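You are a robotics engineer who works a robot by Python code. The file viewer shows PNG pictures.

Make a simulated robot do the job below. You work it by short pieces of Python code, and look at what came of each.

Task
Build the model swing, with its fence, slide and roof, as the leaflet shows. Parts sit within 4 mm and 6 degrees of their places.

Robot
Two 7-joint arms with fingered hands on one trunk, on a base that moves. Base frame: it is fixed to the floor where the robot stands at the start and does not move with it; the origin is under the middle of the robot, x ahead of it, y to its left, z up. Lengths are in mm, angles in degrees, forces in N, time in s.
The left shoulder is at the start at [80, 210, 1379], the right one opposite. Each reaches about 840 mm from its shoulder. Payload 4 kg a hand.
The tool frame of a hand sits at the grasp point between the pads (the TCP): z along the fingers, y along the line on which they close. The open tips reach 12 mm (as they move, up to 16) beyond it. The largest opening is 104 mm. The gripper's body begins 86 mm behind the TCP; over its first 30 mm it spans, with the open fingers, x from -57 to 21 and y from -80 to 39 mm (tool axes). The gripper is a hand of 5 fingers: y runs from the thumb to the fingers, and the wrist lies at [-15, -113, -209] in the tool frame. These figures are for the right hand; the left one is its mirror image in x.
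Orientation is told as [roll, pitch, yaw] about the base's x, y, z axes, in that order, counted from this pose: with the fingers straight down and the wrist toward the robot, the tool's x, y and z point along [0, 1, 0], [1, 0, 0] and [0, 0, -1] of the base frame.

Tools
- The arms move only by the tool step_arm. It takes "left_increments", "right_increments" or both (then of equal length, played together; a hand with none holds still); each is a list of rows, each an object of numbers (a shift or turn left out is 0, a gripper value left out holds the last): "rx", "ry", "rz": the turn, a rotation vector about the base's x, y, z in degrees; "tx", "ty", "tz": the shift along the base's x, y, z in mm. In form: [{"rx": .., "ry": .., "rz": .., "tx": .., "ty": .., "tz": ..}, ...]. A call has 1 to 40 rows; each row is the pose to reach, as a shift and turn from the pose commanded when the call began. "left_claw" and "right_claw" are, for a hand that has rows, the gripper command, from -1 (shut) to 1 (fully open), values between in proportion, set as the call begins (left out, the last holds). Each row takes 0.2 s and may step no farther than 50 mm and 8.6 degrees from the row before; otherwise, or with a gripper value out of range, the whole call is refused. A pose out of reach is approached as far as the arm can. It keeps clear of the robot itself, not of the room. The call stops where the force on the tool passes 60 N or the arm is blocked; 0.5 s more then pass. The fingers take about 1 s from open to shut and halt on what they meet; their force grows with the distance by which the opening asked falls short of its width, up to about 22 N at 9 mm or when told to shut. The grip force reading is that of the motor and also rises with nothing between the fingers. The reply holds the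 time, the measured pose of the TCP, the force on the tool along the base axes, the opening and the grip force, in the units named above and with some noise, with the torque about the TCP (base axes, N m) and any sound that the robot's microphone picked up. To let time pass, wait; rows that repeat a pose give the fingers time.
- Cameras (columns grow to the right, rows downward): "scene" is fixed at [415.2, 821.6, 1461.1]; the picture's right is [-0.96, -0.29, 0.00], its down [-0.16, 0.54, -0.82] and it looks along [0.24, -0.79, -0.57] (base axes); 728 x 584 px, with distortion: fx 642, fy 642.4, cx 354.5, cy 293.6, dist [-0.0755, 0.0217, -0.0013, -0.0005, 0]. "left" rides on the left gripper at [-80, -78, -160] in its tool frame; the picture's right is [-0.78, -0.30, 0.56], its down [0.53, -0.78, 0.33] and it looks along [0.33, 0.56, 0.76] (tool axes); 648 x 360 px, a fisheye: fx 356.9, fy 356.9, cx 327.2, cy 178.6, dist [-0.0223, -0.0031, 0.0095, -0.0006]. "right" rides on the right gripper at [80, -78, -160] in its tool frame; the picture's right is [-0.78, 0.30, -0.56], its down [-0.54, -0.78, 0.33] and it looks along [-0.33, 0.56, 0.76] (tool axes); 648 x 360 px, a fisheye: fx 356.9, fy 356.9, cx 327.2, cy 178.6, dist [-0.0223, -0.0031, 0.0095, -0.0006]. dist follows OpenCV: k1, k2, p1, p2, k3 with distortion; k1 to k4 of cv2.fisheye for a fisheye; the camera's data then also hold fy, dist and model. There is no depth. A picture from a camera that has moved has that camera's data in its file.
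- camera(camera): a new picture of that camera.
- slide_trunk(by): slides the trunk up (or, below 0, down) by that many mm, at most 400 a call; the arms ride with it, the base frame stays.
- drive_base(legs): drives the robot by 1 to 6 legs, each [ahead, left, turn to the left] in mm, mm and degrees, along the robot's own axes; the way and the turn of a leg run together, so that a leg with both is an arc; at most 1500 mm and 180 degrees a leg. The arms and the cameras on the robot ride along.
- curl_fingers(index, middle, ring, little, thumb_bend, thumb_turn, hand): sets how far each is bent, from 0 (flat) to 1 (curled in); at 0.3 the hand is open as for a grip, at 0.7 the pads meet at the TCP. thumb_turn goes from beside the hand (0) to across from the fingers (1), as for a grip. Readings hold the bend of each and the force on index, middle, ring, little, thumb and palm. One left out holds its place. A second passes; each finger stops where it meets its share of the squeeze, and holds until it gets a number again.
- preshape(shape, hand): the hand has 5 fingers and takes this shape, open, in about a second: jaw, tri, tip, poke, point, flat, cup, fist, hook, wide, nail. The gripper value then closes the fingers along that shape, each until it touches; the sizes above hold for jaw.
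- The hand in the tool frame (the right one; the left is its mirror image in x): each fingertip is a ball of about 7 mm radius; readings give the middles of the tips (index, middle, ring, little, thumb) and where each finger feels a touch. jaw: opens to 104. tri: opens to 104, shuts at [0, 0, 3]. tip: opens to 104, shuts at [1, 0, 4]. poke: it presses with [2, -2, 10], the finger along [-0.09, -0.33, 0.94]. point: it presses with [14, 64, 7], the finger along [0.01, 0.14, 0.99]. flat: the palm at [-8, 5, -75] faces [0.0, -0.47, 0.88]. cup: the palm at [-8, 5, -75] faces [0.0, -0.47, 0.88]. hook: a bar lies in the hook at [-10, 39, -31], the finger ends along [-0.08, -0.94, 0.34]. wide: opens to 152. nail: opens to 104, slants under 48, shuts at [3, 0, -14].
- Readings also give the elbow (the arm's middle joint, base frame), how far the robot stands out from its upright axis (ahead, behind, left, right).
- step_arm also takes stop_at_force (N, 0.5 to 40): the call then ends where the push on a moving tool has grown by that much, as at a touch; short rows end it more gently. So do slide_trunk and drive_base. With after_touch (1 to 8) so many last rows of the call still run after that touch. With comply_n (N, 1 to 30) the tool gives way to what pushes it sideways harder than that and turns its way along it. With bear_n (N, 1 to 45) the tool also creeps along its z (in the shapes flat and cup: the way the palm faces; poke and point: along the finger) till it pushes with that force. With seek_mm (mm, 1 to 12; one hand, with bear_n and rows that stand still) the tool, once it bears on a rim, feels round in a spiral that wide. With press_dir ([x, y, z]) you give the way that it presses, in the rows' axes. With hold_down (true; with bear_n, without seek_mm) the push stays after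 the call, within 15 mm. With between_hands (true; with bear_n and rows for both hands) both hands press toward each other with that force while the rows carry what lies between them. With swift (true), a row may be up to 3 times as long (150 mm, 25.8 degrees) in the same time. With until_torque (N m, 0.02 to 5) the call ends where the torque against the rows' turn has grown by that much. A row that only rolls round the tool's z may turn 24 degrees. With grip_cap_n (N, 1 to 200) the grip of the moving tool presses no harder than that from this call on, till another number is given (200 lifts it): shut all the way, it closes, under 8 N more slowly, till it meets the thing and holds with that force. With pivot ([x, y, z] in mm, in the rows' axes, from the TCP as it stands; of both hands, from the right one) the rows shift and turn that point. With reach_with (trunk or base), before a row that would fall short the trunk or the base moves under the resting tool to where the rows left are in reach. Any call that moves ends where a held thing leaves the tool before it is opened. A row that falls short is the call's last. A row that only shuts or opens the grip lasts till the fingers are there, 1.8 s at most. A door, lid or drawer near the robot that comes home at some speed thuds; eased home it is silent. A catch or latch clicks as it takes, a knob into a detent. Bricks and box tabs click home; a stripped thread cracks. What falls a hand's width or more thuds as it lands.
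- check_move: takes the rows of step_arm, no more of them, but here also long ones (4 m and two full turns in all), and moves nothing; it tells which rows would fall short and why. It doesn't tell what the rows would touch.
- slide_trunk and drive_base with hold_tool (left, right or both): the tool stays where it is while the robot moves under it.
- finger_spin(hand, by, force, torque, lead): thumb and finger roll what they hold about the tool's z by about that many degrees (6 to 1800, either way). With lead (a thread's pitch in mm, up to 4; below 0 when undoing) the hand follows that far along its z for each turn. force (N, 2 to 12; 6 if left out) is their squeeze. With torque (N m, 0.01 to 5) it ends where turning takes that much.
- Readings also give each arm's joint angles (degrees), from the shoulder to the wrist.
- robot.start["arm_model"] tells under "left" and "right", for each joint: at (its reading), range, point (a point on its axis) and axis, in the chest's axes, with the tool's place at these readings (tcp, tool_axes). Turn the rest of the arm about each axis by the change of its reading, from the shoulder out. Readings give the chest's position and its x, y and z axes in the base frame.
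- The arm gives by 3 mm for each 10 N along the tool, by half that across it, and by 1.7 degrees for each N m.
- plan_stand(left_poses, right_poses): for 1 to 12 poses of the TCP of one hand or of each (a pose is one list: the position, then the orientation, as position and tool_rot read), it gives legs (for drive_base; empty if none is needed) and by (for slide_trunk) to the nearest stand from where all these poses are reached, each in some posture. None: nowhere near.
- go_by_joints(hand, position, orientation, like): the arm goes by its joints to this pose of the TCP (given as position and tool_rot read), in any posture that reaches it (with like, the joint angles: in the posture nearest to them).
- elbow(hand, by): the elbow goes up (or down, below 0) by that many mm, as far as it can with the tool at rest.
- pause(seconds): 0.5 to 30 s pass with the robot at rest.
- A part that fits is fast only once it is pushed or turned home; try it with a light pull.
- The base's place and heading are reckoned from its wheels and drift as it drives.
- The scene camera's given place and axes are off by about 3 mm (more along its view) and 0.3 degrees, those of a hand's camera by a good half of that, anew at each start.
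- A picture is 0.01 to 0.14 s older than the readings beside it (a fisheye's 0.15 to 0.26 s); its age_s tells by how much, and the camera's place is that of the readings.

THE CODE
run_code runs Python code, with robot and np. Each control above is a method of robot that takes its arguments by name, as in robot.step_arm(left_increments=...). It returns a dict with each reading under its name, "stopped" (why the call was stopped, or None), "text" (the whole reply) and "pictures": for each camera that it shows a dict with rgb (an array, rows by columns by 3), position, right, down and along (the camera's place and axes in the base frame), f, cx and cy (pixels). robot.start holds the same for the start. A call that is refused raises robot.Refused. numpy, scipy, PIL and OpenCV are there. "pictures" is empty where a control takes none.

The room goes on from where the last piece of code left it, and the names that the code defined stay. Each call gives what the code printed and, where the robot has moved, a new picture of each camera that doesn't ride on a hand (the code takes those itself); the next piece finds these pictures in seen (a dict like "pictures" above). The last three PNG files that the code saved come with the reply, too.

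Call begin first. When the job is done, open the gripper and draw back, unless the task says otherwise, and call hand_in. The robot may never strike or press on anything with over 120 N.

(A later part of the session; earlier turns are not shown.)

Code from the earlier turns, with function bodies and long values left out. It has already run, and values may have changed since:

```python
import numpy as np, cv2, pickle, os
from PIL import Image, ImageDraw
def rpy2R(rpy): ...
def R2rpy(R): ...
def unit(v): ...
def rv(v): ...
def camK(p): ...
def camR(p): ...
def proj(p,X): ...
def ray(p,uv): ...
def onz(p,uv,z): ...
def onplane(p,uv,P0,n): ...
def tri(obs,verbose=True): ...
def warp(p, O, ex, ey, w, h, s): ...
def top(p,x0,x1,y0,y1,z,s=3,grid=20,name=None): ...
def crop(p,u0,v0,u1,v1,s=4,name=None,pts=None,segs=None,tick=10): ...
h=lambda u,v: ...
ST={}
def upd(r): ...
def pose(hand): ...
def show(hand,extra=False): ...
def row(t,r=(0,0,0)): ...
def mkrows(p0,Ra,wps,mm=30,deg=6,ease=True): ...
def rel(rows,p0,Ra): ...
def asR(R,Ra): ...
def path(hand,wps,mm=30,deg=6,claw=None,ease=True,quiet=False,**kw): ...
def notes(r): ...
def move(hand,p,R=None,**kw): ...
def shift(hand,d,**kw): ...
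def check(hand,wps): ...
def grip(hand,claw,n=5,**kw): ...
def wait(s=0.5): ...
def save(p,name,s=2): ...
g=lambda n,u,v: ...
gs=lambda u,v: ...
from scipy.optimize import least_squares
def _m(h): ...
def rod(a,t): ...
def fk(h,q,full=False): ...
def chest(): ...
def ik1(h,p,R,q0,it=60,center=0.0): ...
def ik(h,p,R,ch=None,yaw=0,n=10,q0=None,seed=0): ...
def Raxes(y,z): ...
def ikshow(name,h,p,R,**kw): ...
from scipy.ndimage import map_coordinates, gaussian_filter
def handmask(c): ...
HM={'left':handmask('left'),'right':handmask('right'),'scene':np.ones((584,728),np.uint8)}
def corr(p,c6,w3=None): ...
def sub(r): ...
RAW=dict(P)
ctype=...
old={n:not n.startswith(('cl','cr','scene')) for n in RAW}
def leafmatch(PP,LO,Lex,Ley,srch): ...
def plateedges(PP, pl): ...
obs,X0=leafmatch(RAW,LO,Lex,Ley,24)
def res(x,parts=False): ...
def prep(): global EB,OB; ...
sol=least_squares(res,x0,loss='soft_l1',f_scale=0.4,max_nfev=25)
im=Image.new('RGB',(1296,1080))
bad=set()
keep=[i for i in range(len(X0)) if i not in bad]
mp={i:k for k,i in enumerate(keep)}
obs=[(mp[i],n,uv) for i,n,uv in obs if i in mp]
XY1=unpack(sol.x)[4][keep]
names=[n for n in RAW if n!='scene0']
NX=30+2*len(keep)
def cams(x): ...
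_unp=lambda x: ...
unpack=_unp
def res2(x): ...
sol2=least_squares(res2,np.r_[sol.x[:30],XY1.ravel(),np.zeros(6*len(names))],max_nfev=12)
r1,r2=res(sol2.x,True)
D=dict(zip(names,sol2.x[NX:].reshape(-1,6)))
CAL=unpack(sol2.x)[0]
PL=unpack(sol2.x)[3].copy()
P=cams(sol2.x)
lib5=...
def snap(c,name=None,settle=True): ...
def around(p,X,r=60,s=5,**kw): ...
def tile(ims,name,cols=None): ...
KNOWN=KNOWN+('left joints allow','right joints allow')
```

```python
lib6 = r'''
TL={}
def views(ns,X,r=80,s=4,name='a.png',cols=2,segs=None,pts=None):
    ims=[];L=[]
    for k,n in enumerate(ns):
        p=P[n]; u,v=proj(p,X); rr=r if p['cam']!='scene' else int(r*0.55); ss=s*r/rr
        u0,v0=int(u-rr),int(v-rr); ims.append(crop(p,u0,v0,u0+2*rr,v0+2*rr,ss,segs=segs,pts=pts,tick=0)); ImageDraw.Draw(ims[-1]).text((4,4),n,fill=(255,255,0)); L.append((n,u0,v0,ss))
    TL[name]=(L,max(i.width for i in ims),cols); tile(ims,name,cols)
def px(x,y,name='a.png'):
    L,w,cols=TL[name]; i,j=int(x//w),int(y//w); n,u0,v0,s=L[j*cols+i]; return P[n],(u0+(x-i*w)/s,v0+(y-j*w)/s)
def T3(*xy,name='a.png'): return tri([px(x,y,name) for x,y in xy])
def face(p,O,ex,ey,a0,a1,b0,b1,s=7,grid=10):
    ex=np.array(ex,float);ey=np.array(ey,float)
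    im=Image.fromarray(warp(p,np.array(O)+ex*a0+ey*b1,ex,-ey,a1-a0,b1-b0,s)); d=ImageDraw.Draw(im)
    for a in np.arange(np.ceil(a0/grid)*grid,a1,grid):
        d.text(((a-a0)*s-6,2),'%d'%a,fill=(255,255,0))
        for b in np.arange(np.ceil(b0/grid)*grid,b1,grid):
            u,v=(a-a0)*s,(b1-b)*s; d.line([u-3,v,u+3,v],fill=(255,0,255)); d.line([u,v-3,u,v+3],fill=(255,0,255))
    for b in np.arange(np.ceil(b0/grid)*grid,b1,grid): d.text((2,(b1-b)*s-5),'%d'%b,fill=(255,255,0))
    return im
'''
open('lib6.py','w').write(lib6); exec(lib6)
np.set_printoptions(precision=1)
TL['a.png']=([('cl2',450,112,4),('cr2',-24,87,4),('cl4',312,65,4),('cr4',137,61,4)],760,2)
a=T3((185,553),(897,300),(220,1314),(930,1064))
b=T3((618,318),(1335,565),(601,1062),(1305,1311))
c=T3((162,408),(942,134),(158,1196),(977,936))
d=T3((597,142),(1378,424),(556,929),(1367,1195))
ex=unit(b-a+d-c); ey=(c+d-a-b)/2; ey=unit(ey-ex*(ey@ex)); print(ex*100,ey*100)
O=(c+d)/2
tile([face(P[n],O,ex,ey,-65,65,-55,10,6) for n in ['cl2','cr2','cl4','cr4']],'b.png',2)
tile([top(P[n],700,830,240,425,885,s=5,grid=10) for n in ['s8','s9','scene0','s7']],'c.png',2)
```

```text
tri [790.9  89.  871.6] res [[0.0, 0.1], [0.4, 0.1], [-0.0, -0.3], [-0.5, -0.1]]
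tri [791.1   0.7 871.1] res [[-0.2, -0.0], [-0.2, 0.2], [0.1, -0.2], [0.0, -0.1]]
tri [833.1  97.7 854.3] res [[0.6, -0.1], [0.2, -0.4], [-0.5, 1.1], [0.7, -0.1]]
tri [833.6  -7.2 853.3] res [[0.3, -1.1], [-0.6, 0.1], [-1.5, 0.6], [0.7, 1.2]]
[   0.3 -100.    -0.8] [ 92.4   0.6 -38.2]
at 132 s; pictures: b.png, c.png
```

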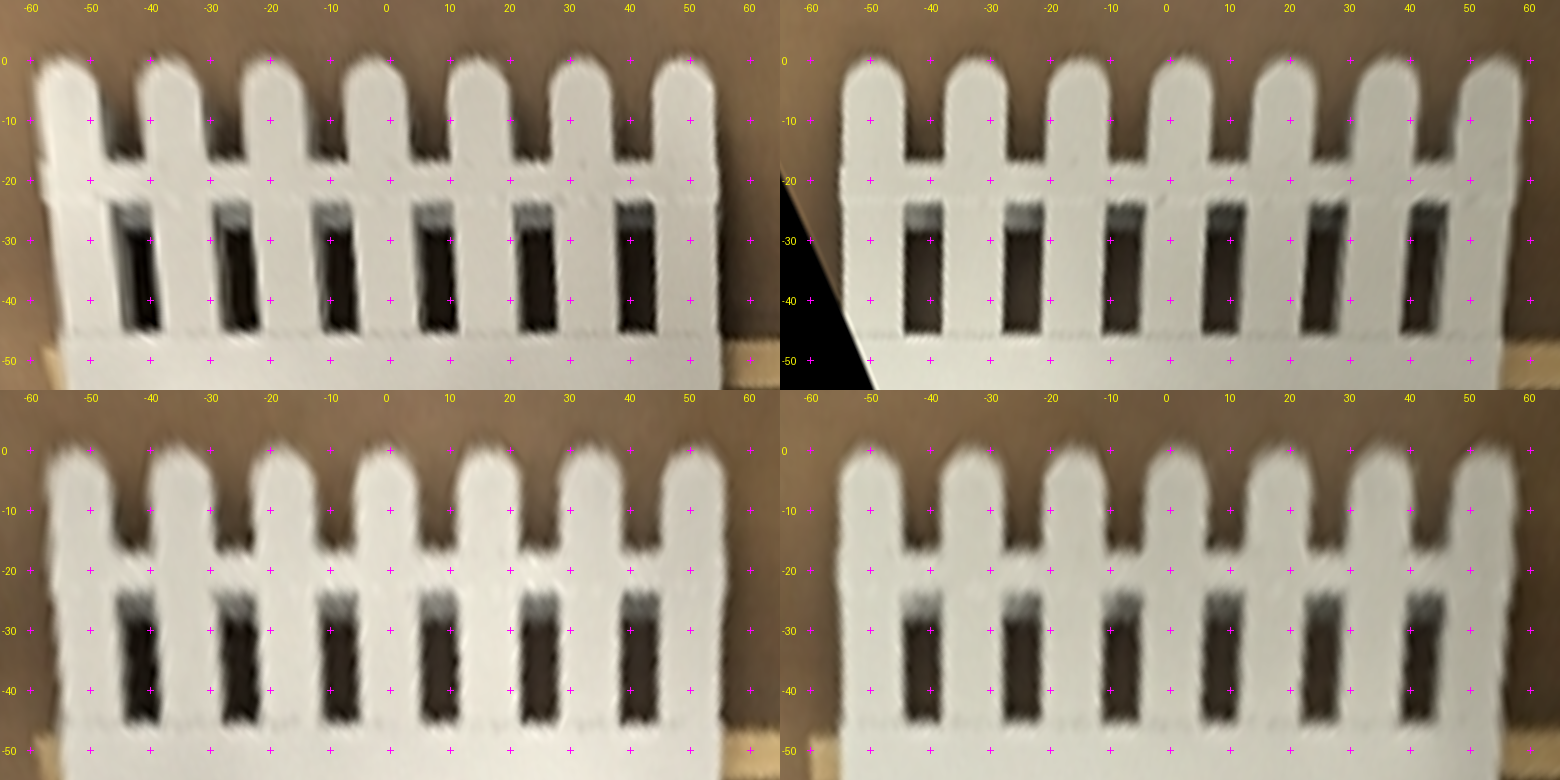

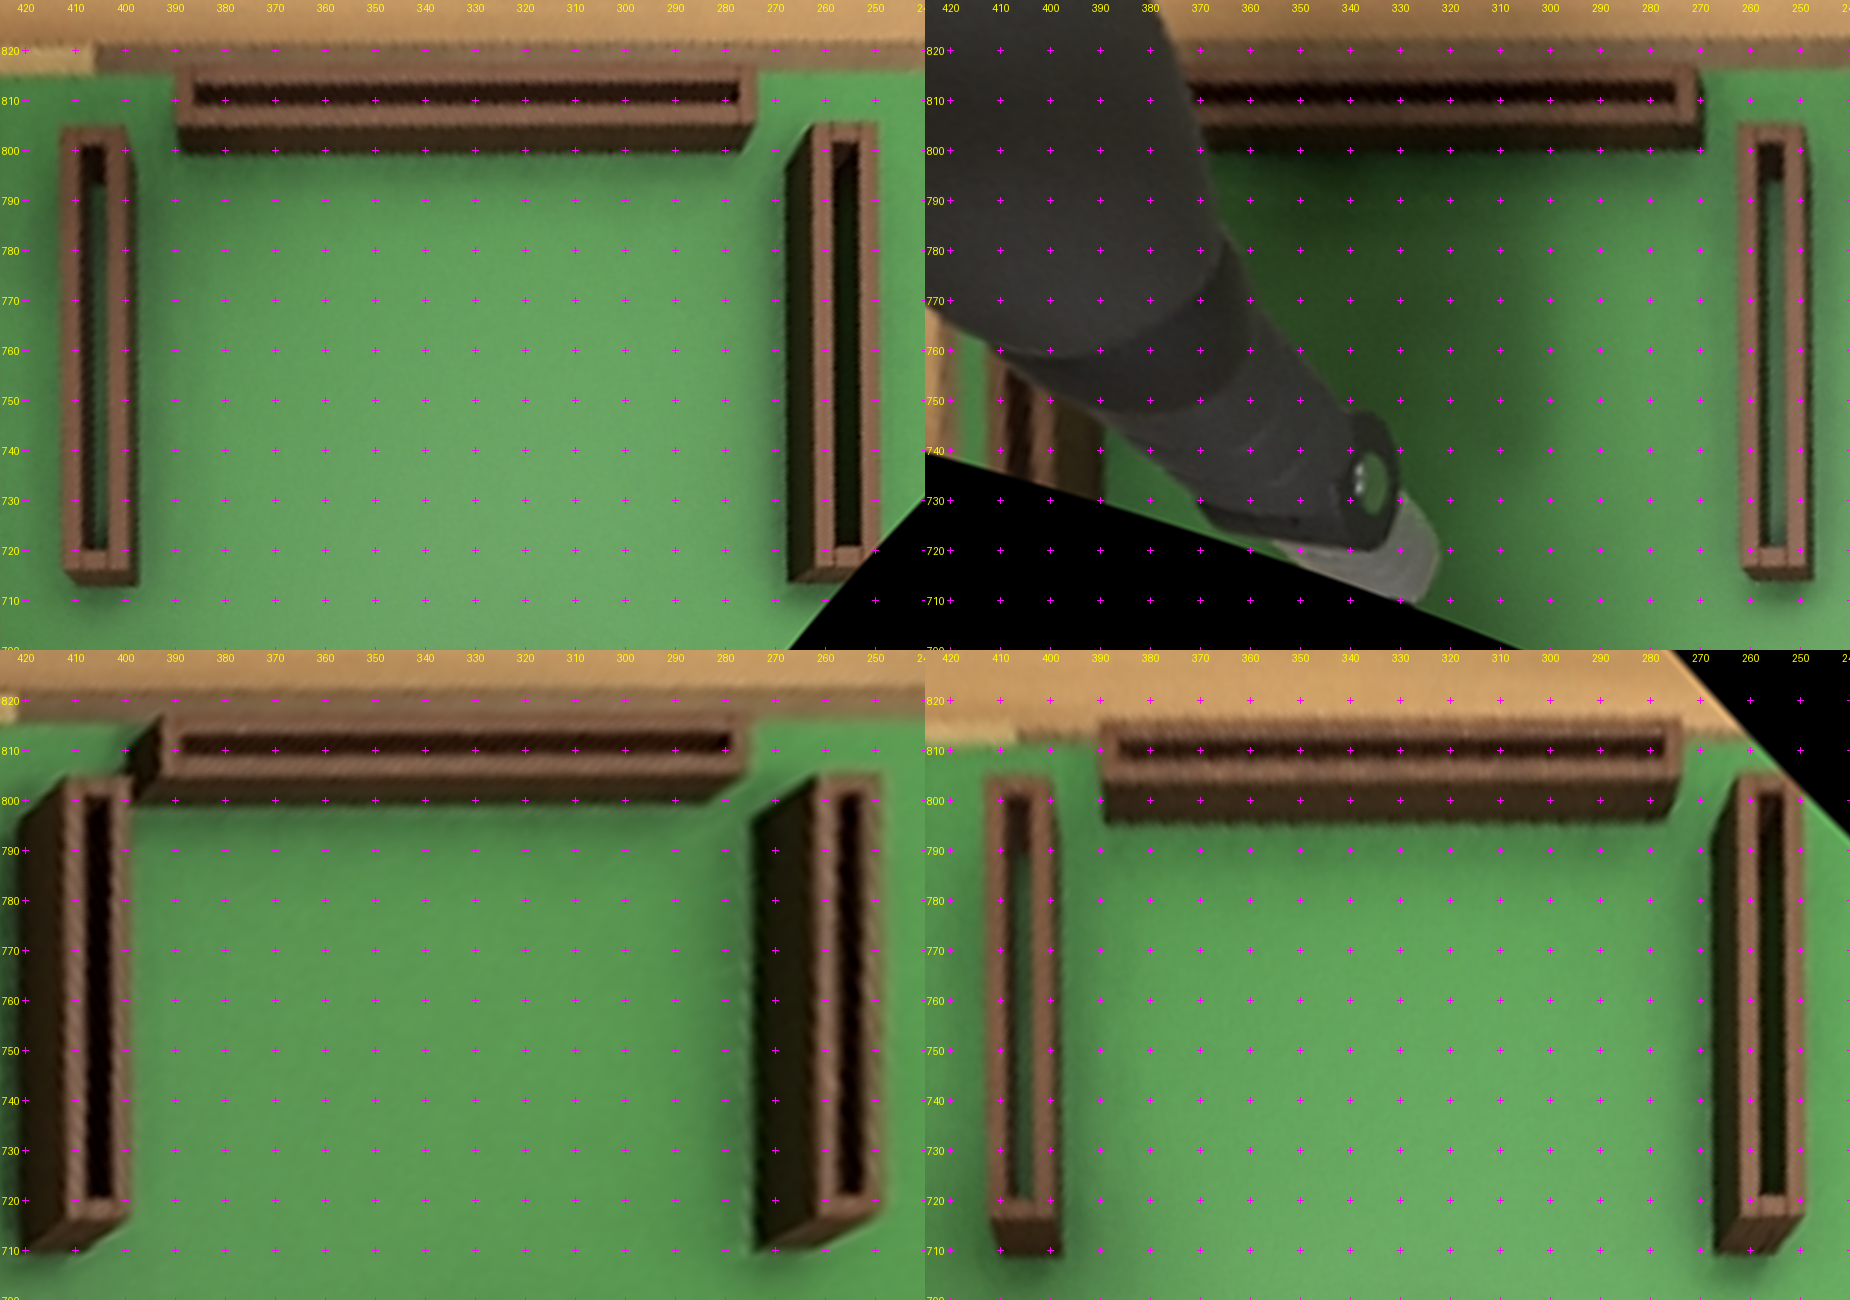

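```python
lib7 = r'''
def prism(poly,t0,t1,skip=()):
    # poly: outline in (a,b), material on the left of each edge; extruded along the third axis; gives edges (A,B,n1,n2)
    E=[]; poly=np.array(poly,float)
    for i in range(len(poly)):
        if i in skip: continue
        a,b=poly[i],poly[(i+1)%len(poly)]; d=unit(b-a); ns=np.array([d[1],-d[0],0])
        E.append((np.r_[a,t1],np.r_[b,t1],np.array([0,0,1.]),ns)); E.append((np.r_[a,t0],np.r_[b,t0],np.array([0,0,-1.]),ns))
    return E
def xf(E,p,R): return [(R@a+p,R@b+p,R@n,R@m) for a,b,n,m in E]
def segs(E): return [(e[0],e[1]) for e in E]
def chan(p,ch):
    f=p['rgb'].astype(float); R_,G_,B_=f[...,0],f[...,1],f[...,2]; s=f.sum(2)+30
    return {'b':B_,'gray':f.mean(2),'red':(R_-G_)/s*400,'teal':(G_+B_-2*R_)/s*200,'yel':(R_+G_-2*B_)/s*300,'blue':(B_-R_)/s*300,'r':R_}[ch]
def edgeobs(E,p,ch,srch,step=3,mode='face',thr=8,mask=True,excl=None):
    I=chan(p,ch); out=[]; o=p['position']; Hh,Ww=I.shape
    for k,(a,b,n,m) in enumerate(E):
        L=np.linalg.norm(b-a); ns=max(1,int(L/step)); v=unit(o-(a+b)/2)
        if mode=='face' and not(v@n>0.12 and v@m<0.03): continue
        if mode=='all' and not(v@n>0.12): continue
        if mode=='sil' and not((v@n>0.05 and v@m<0.0) or (v@n<0 and v@m>0.05)): continue
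        for f in (np.arange(ns)+0.5)/ns:
            if min(f,1-f)*L<1.0: continue
            X=a+(b-a)*f
            if excl is not None and excl(X,p): continue
            u=proj(p,X); t=unit(proj(p,X+unit(b-a)*0.5)-u); nn=np.array([t[1],-t[0]])
            if nn@(proj(p,X+(m if v@n>0 else n)*0.5)-u)<0: nn=-nn
            if u.min()<srch+3 or u[0]>Ww-srch-4 or u[1]>Hh-srch-4 or (mask and not HM[p['cam']][int(u[1]),int(u[0])]): continue
            ss=np.arange(-srch-1,srch+1.01,0.25); pr=np.mean([map_coordinates(I,(u+t*d+nn*ss[:,None])[:,::-1].T,order=1) for d in(-0.8,0,0.8)],0)
            g=(pr[:-6]-pr[6:]); s2=ss[3:-3]; j=int(np.argmax(g*np.exp(-0.5*(s2/(srch*1.2))**2)))
            while 0<j<len(g)-1 and max(g[j-1],g[j+1])>g[j]: j+=1 if g[j+1]>g[j-1] else -1
            if g[j]<thr or j in(0,len(g)-1): continue
            lo,hi=max(0,j-3),min(len(g),j+4); w=np.maximum(g[lo:hi]-g[j]*0.6,0); sx=(w*s2[lo:hi]).sum()/w.sum()
            out.append((k,f,u+nn*sx,nn))
    return out
def fit(model,x0,ns,ch='b',srchs=(4,2.5,1.5,1.5),sig=None,verbose=True,**kw):
    x=np.array(x0,float); x0=x.copy(); sig=np.full(len(x),20.) if sig is None else np.array(sig,float)
    for srch in srchs:
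        E=model(x); O={}
        for n in ns:
            o=edgeobs(E,P[n],ch,srch,**kw)
            if o: O[n]=[np.array(z) for z in zip(*o)]
        def rs(x,parts=False):
            E=model(x); A=np.array([e[0] for e in E]); B=np.array([e[1] for e in E]); r={}
            for n,(k,f,u,nn) in O.items(): r[n]=((proj(P[n],A[k]+(B[k]-A[k])*f[:,None])-u)*nn).sum(1)
            if parts: return r
            return np.concatenate(list(r.values())+[(x-x0)/sig*0.3])
        s=least_squares(rs,x,loss='cauchy',f_scale=max(0.3,srch/5),diff_step=None,x_scale=1.0); x=s.x
    if verbose:
        r=rs(x,True); sd=0.3*np.sqrt(np.diag(np.linalg.inv(s.jac.T@s.jac+1e-9*np.eye(len(x)))))
        print('fit',np.round(x,2).tolist(),'\n  sd',np.round(sd,2).tolist(),{n:(len(v),round(float(np.median(abs(v))),2)) for n,v in r.items()})
    return x
def posed(E,p,R): return lambda x: xf(E,np.array(p)+x[:3],rv(x[3:6])@R)
def fitpose(E,p,R,ns,**kw):
    x=fit(posed(E,p,R),np.zeros(6),ns,**kw); return np.array(p)+x[:3],rv(x[3:6])@R
def fenceE(L=110,H=58,h1=14,h2=36,h3=42,w=10,t=4):
    E=[]; pit=(L-w)/6
    E+=prism([(-L/2+1.5,0),(L/2-1.5,0),(L/2,3),(L/2,H-6),(-L/2,H-6),(-L/2,3)],-t/2,t/2,skip=(0,1,3,5))
    E+=prism([(-L/2+1.5,0),(L/2-1.5,0),(0,1)],-t/2+1.2,t/2-1.2,skip=(1,2))
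    for i in range(6):
        a=-L/2+w+pit*i; b=a+pit-w
        E+=prism([(a,h1),(a,h2),(b,h2),(b,h1)],-t/2,t/2)
        E+=prism([(a,h3),(a,H-6),(b,H-6),(b,h3)],-t/2,t/2,skip=(1,))
    return E
def frameE(W=81,hb=18,wt=24.5,ht=121,hs=129,H=157,sw=9,r0=58,r1=68,lw=10,t=5):
    xo=lambda z:W/2+(wt/2-W/2)*(z-hb)/(ht-hb); xi=lambda z:xo(z)-lw
    E=prism([(W/2,3),(W/2,hb),(wt/2,ht),(wt/2,H-3),(sw/2,H-8),(sw/2,hs),(-sw/2,hs),(-sw/2,H-8),(-wt/2,H-3),(-wt/2,ht),(-W/2,hb),(-W/2,3)],-t/2,t/2,skip=(3,7,11))
    E+=prism([(-W/2+1.5,0),(W/2-1.5,0),(0,1)],-t/2+1.2,t/2-1.2,skip=(1,2))
    E+=prism([(-xi(hb),hb),(-xi(r0),r0),(xi(r0),r0),(xi(hb),hb)],-t/2,t/2)
    E+=prism([(-xi(r1),r1),(-xi(ht),ht),(xi(ht),ht),(xi(r1),r1)],-t/2,t/2,skip=(1,))
    for s_ in(-1,1):
        c=s_*(wt/2-3); E+=prism([(c+1.5,H),(c-1.5,H),(c,H-1)],-t/2+1,t/2-1,skip=(1,2))
    return E
def Rcols(ex,ey):
    ex=unit(ex); ey=np.array(ey,float); ey=unit(ey-ex*(ey@ex)); return np.array([ex,ey,np.cross(ex,ey)]).T
'''
open('lib7.py','w').write(lib7); exec(lib7)
Rf=Rcols([0,-1,0],[0.97,0,-0.24]); pf=np.array([791,45,871.4])-Rf[:,1]*14-Rf[:,2]*2
m=lambda x: xf(fenceE(L=x[6],h2=x[7],h3=x[8],w=x[9],h1=x[10]),pf+x[:3],rv(x[3:6])@Rf)
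ns=['cl0','cl1','cl2','cl3','cl4','cr0','cr1','cr2','cr3','cr4','s1','scene0']
x=fit(m,[0,0,0,0,0,0,110,32,38,10,14],ns)
pf2,Rf2=pf+x[:3],rv(x[3:6])@Rf; print(pf2,Rf2.T*100)
views(['cl2','cr2','cr1','scene0'],[805,45,868],90,4,segs=segs(m(x)))
tile([face(P[n],pf2+Rf2[:,2]*2,Rf2[:,0],Rf2[:,1],-65,65,-8,65,6) for n in ['cl2','cr2','cl4','scene0']],'b.png',2)
```

```text
fit [2.32, -0.02, 0.28, -0.1, 0.18, -0.16, 109.12, 30.35, 35.17, 10.07, 11.4] 
  sd [11.41, 0.05, 2.86, 0.05, 0.17, 0.04, 0.07, 20.03, 11.76, 0.04, 11.76] {'cl0': (99, 0.1), 'cl1': (100, 0.13), 'cl2': (99, 0.12), 'cl3': (101, 0.15), 'cl4': (114, 0.07), 'cr0': (96, 0.08), 'cr1': (101, 0.19), 'cr2': (117, 0.17), 'cr3': (102, 0.21), 'cr4': (124, 0.13), 's1': (99, 0.11), 'scene0': (106, 0.18)}
[779.2  45.  873.1] [[  -0.3 -100.     0.2]
 [  97.    -0.3  -24.3]
 [  24.3    0.1   97. ]]
at 132 s; pictures: a.png, b.png
```

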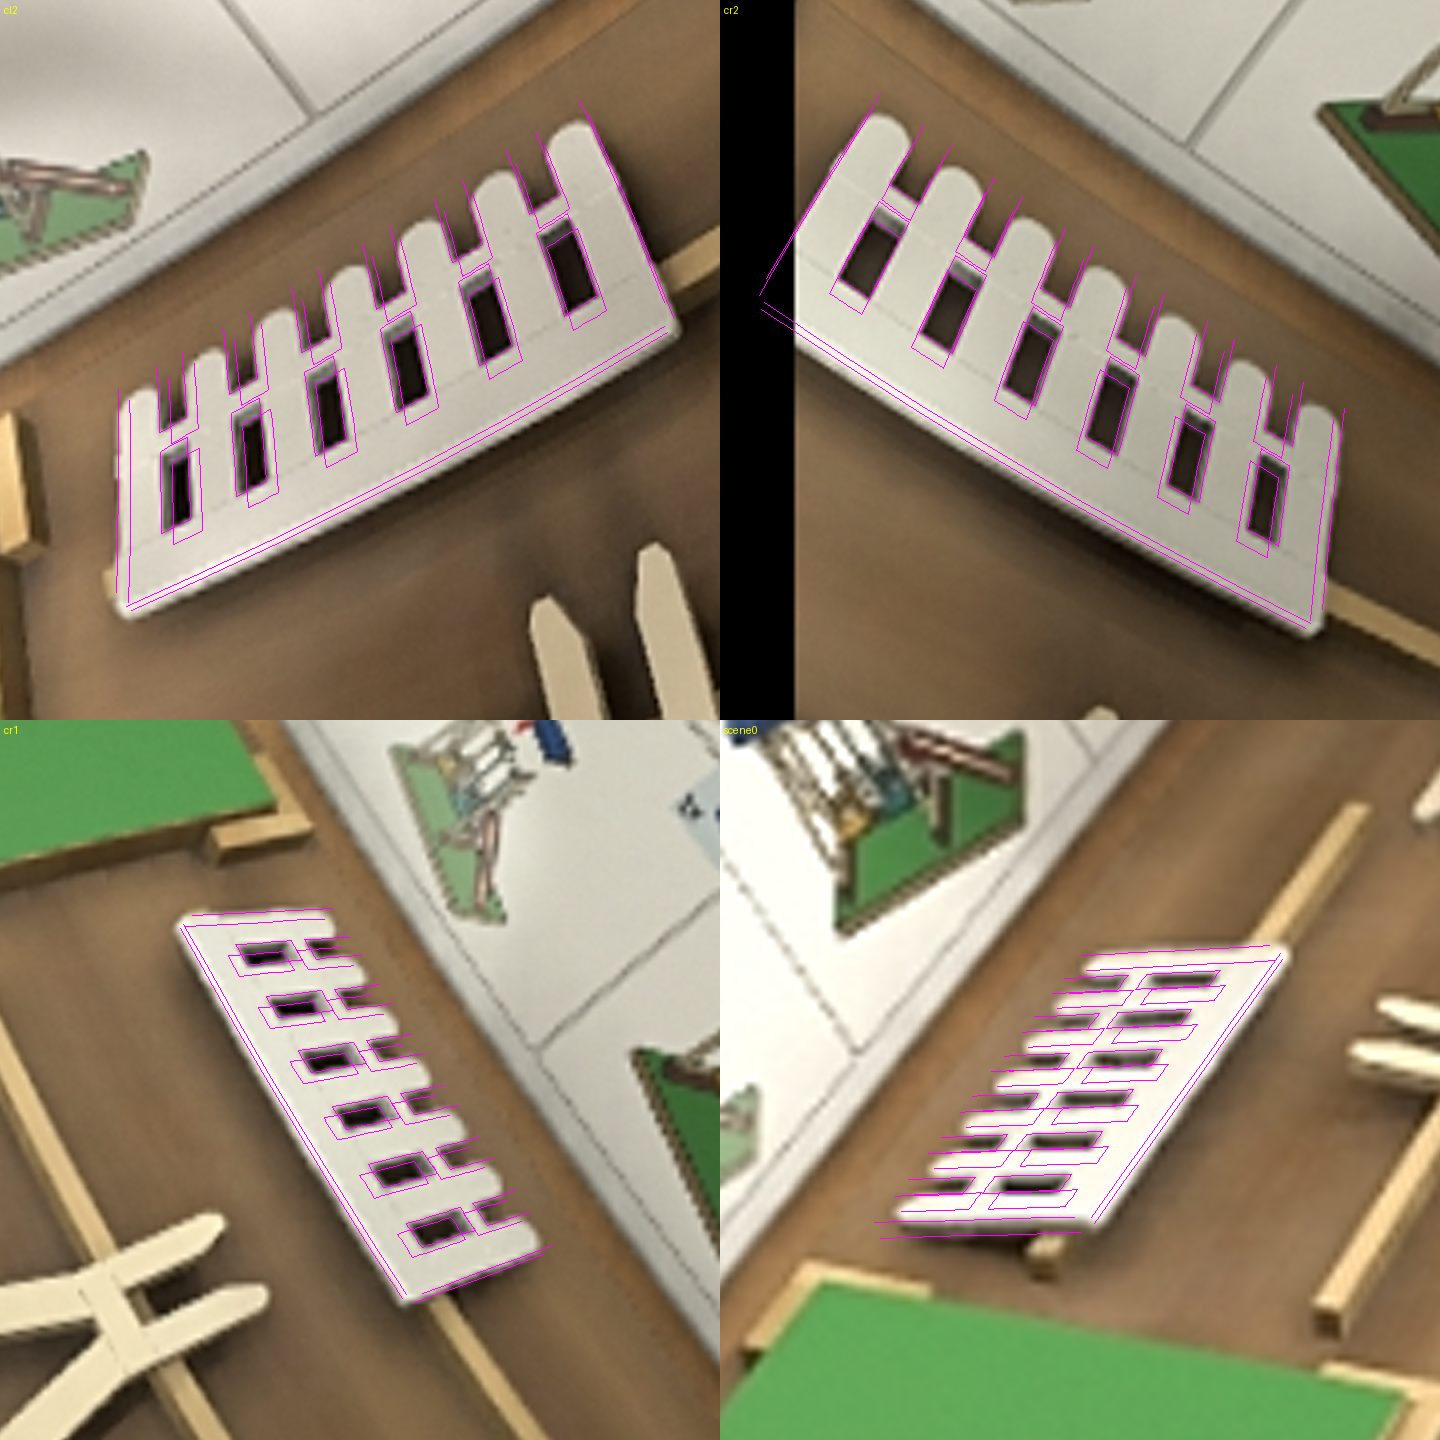

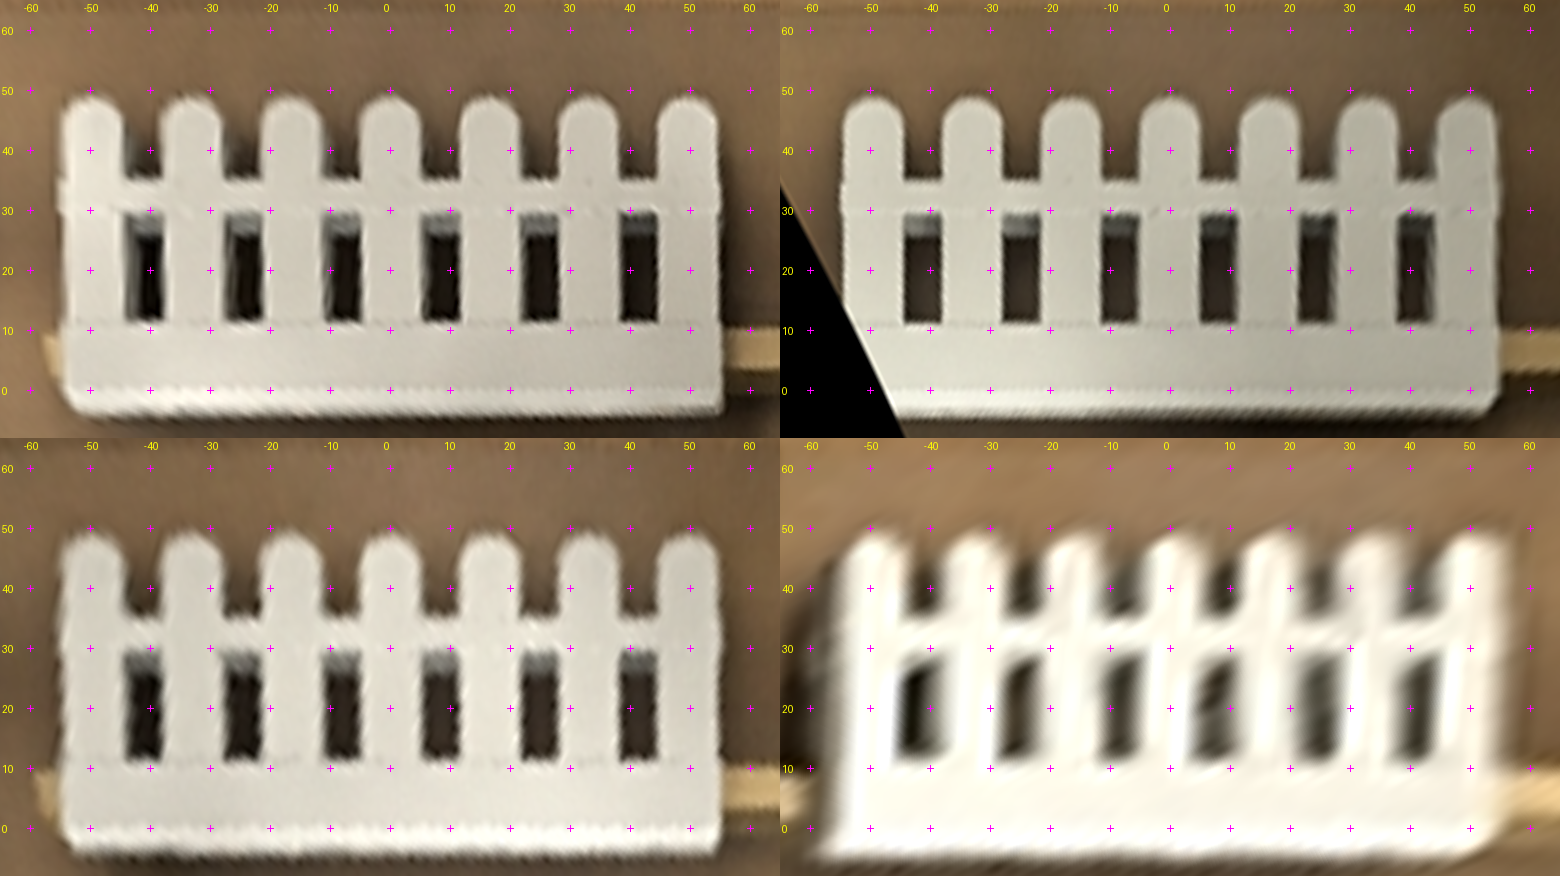

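```python
FE=fenceE(L=109.1,H=50,h1=12.2,h2=30.2,h3=36,w=10.05)
pF,RF=pf2-Rf2[:,1]*0.8,Rf2
RA=Rcols([0,-1,0],[1,0,0.07]); pA=np.array([593,14,862.])
RB=Rcols([1,0,0],[0,1,0]); pB=np.array([767,-241,862.])
def m(x):
    E=frameE(W=x[6],hb=18,wt=x[7],ht=x[8],hs=x[9],sw=x[10],r0=x[11],r1=x[12],lw=x[13]); return xf(E,pA+x[:3],rv(x[3:6])@RA)
nsA=['cl1','cl3','cl4','cr0','cr1','cr3','cr4','s1','s4','s5','scene0']
x=fit(m,[0,0,0,0,0,0,81,24.5,121,129,9,58,68,10],nsA,srchs=(5,4,2.5,1.5,1.5))
pA,RA=pA+x[:3],rv(x[3:6])@RA; print(pA,RA.T*100); xA=x
FR=frameE(W=x[6],hb=18,wt=x[7],ht=x[8],hs=x[9],sw=x[10],r0=x[11],r1=x[12],lw=x[13])
pB,RB=fitpose(FR,pB,RB,['s1','s2','s3','cl1','cr0','cl4','scene0'],srchs=(5,4,2.5,1.5,1.5)); print(pB,RB.T*100)
tile([face(P[n],p_+R_[:,2]*2.5,-R_[:,1]*-1,-R_[:,0],-10,165,-48,48,7) for n,p_,R_ in [('s4',pA,RA),('s2',pB,RB)]],'a.png',1)
def slotE(c,L,w,yaw):
    return xf(prism([(-L/2,-w/2),(-L/2,w/2),(L/2,w/2),(L/2,-w/2)],-1,0),np.array(c),rv([0,0,yaw]))
for nm,x0 in [('L',[760.8,406,885.5,81,5.5,0]),('R',[761.2,255.8,885.5,81,5.5,0]),('F',[813.5,331,881.6,111,4.5,90])]:
    x=fit(lambda x:slotE(x[:3],*x[3:]),x0,['s6','s7','s8','s9','scene0'],ch='r',mode='all',srchs=(2,1.5,1.5))
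views(['s2','s3','s4','scene0'],[645,-120,872],130,3,name='b.png')
views(['s7','s6','s8','scene0'],[630,350,868],140,3,name='c.png')
```

```text
fit [1.15, 0.1, 0.42, -0.03, 0.41, 0.22, 80.12, 24.07, 120.05, 128.04, 8.62, 58.01, 68.14, 10.07] 
  sd [0.04, 0.03, 0.1, 0.1, 0.06, 0.02, 0.07, 0.08, 0.18, 0.08, 0.09, 0.06, 0.06, 0.05] {'cl1': (84, 0.15), 'cl3': (104, 0.08), 'cl4': (112, 0.16), 'cr0': (36, 0.06), 'cr1': (91, 0.38), 'cr3': (102, 0.08), 'cr4': (63, 0.3), 's1': (83, 0.28), 's4': (128, 0.1), 's5': (154, 0.1), 'scene0': (119, 0.07)}
[594.1  14.1 862.4] [[   0.4 -100.     0.1]
 [  99.8    0.4    6.3]
 [  -6.3    0.    99.8]]
fit [-0.51, -1.63, 0.68, 0.05, -0.12, 0.33] 
  sd [0.06, 0.03, 0.08, 0.06, 0.09, 0.04] {'s1': (49, 0.08), 's2': (137, 0.13), 's3': (121, 0.06), 'cl1': (123, 0.06), 'cr0': (60, 0.08), 'cl4': (62, 0.08), 'scene0': (123, 0.06)}
[ 766.5 -242.6  862.7] [[100.    0.6   0.2]
 [ -0.6 100.    0.1]
 [ -0.2  -0.1 100. ]]
fit [760.08, 406.07, 885.92, 80.61, 5.42, 0.34] 
  sd [0.14, 0.03, 0.08, 0.27, 0.05, 0.06] {'s7': (54, 0.04), 's8': (54, 0.05), 'scene0': (54, 0.09)}
fit [761.17, 255.74, 885.18, 80.84, 5.5, 0.4] 
  sd [0.12, 0.02, 0.06, 0.22, 0.04, 0.05] {'s6': (54, 0.05), 's7': (51, 0.06), 's8': (53, 0.11), 's9': (54, 0.1), 'scene0': (54, 0.23)}
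fit [813.5, 331.33, 881.92, 110.81, 4.39, 90.27] 
  sd [0.11, 0.13, 0.13, 0.25, 0.04, 0.04] {'s6': (38, 0.07), 's7': (74, 0.06), 's8': (74, 0.03), 's9': (53, 0.06), 'scene0': (74, 0.05)}
at 132 s; pictures: a.png, b.png, c.png
```

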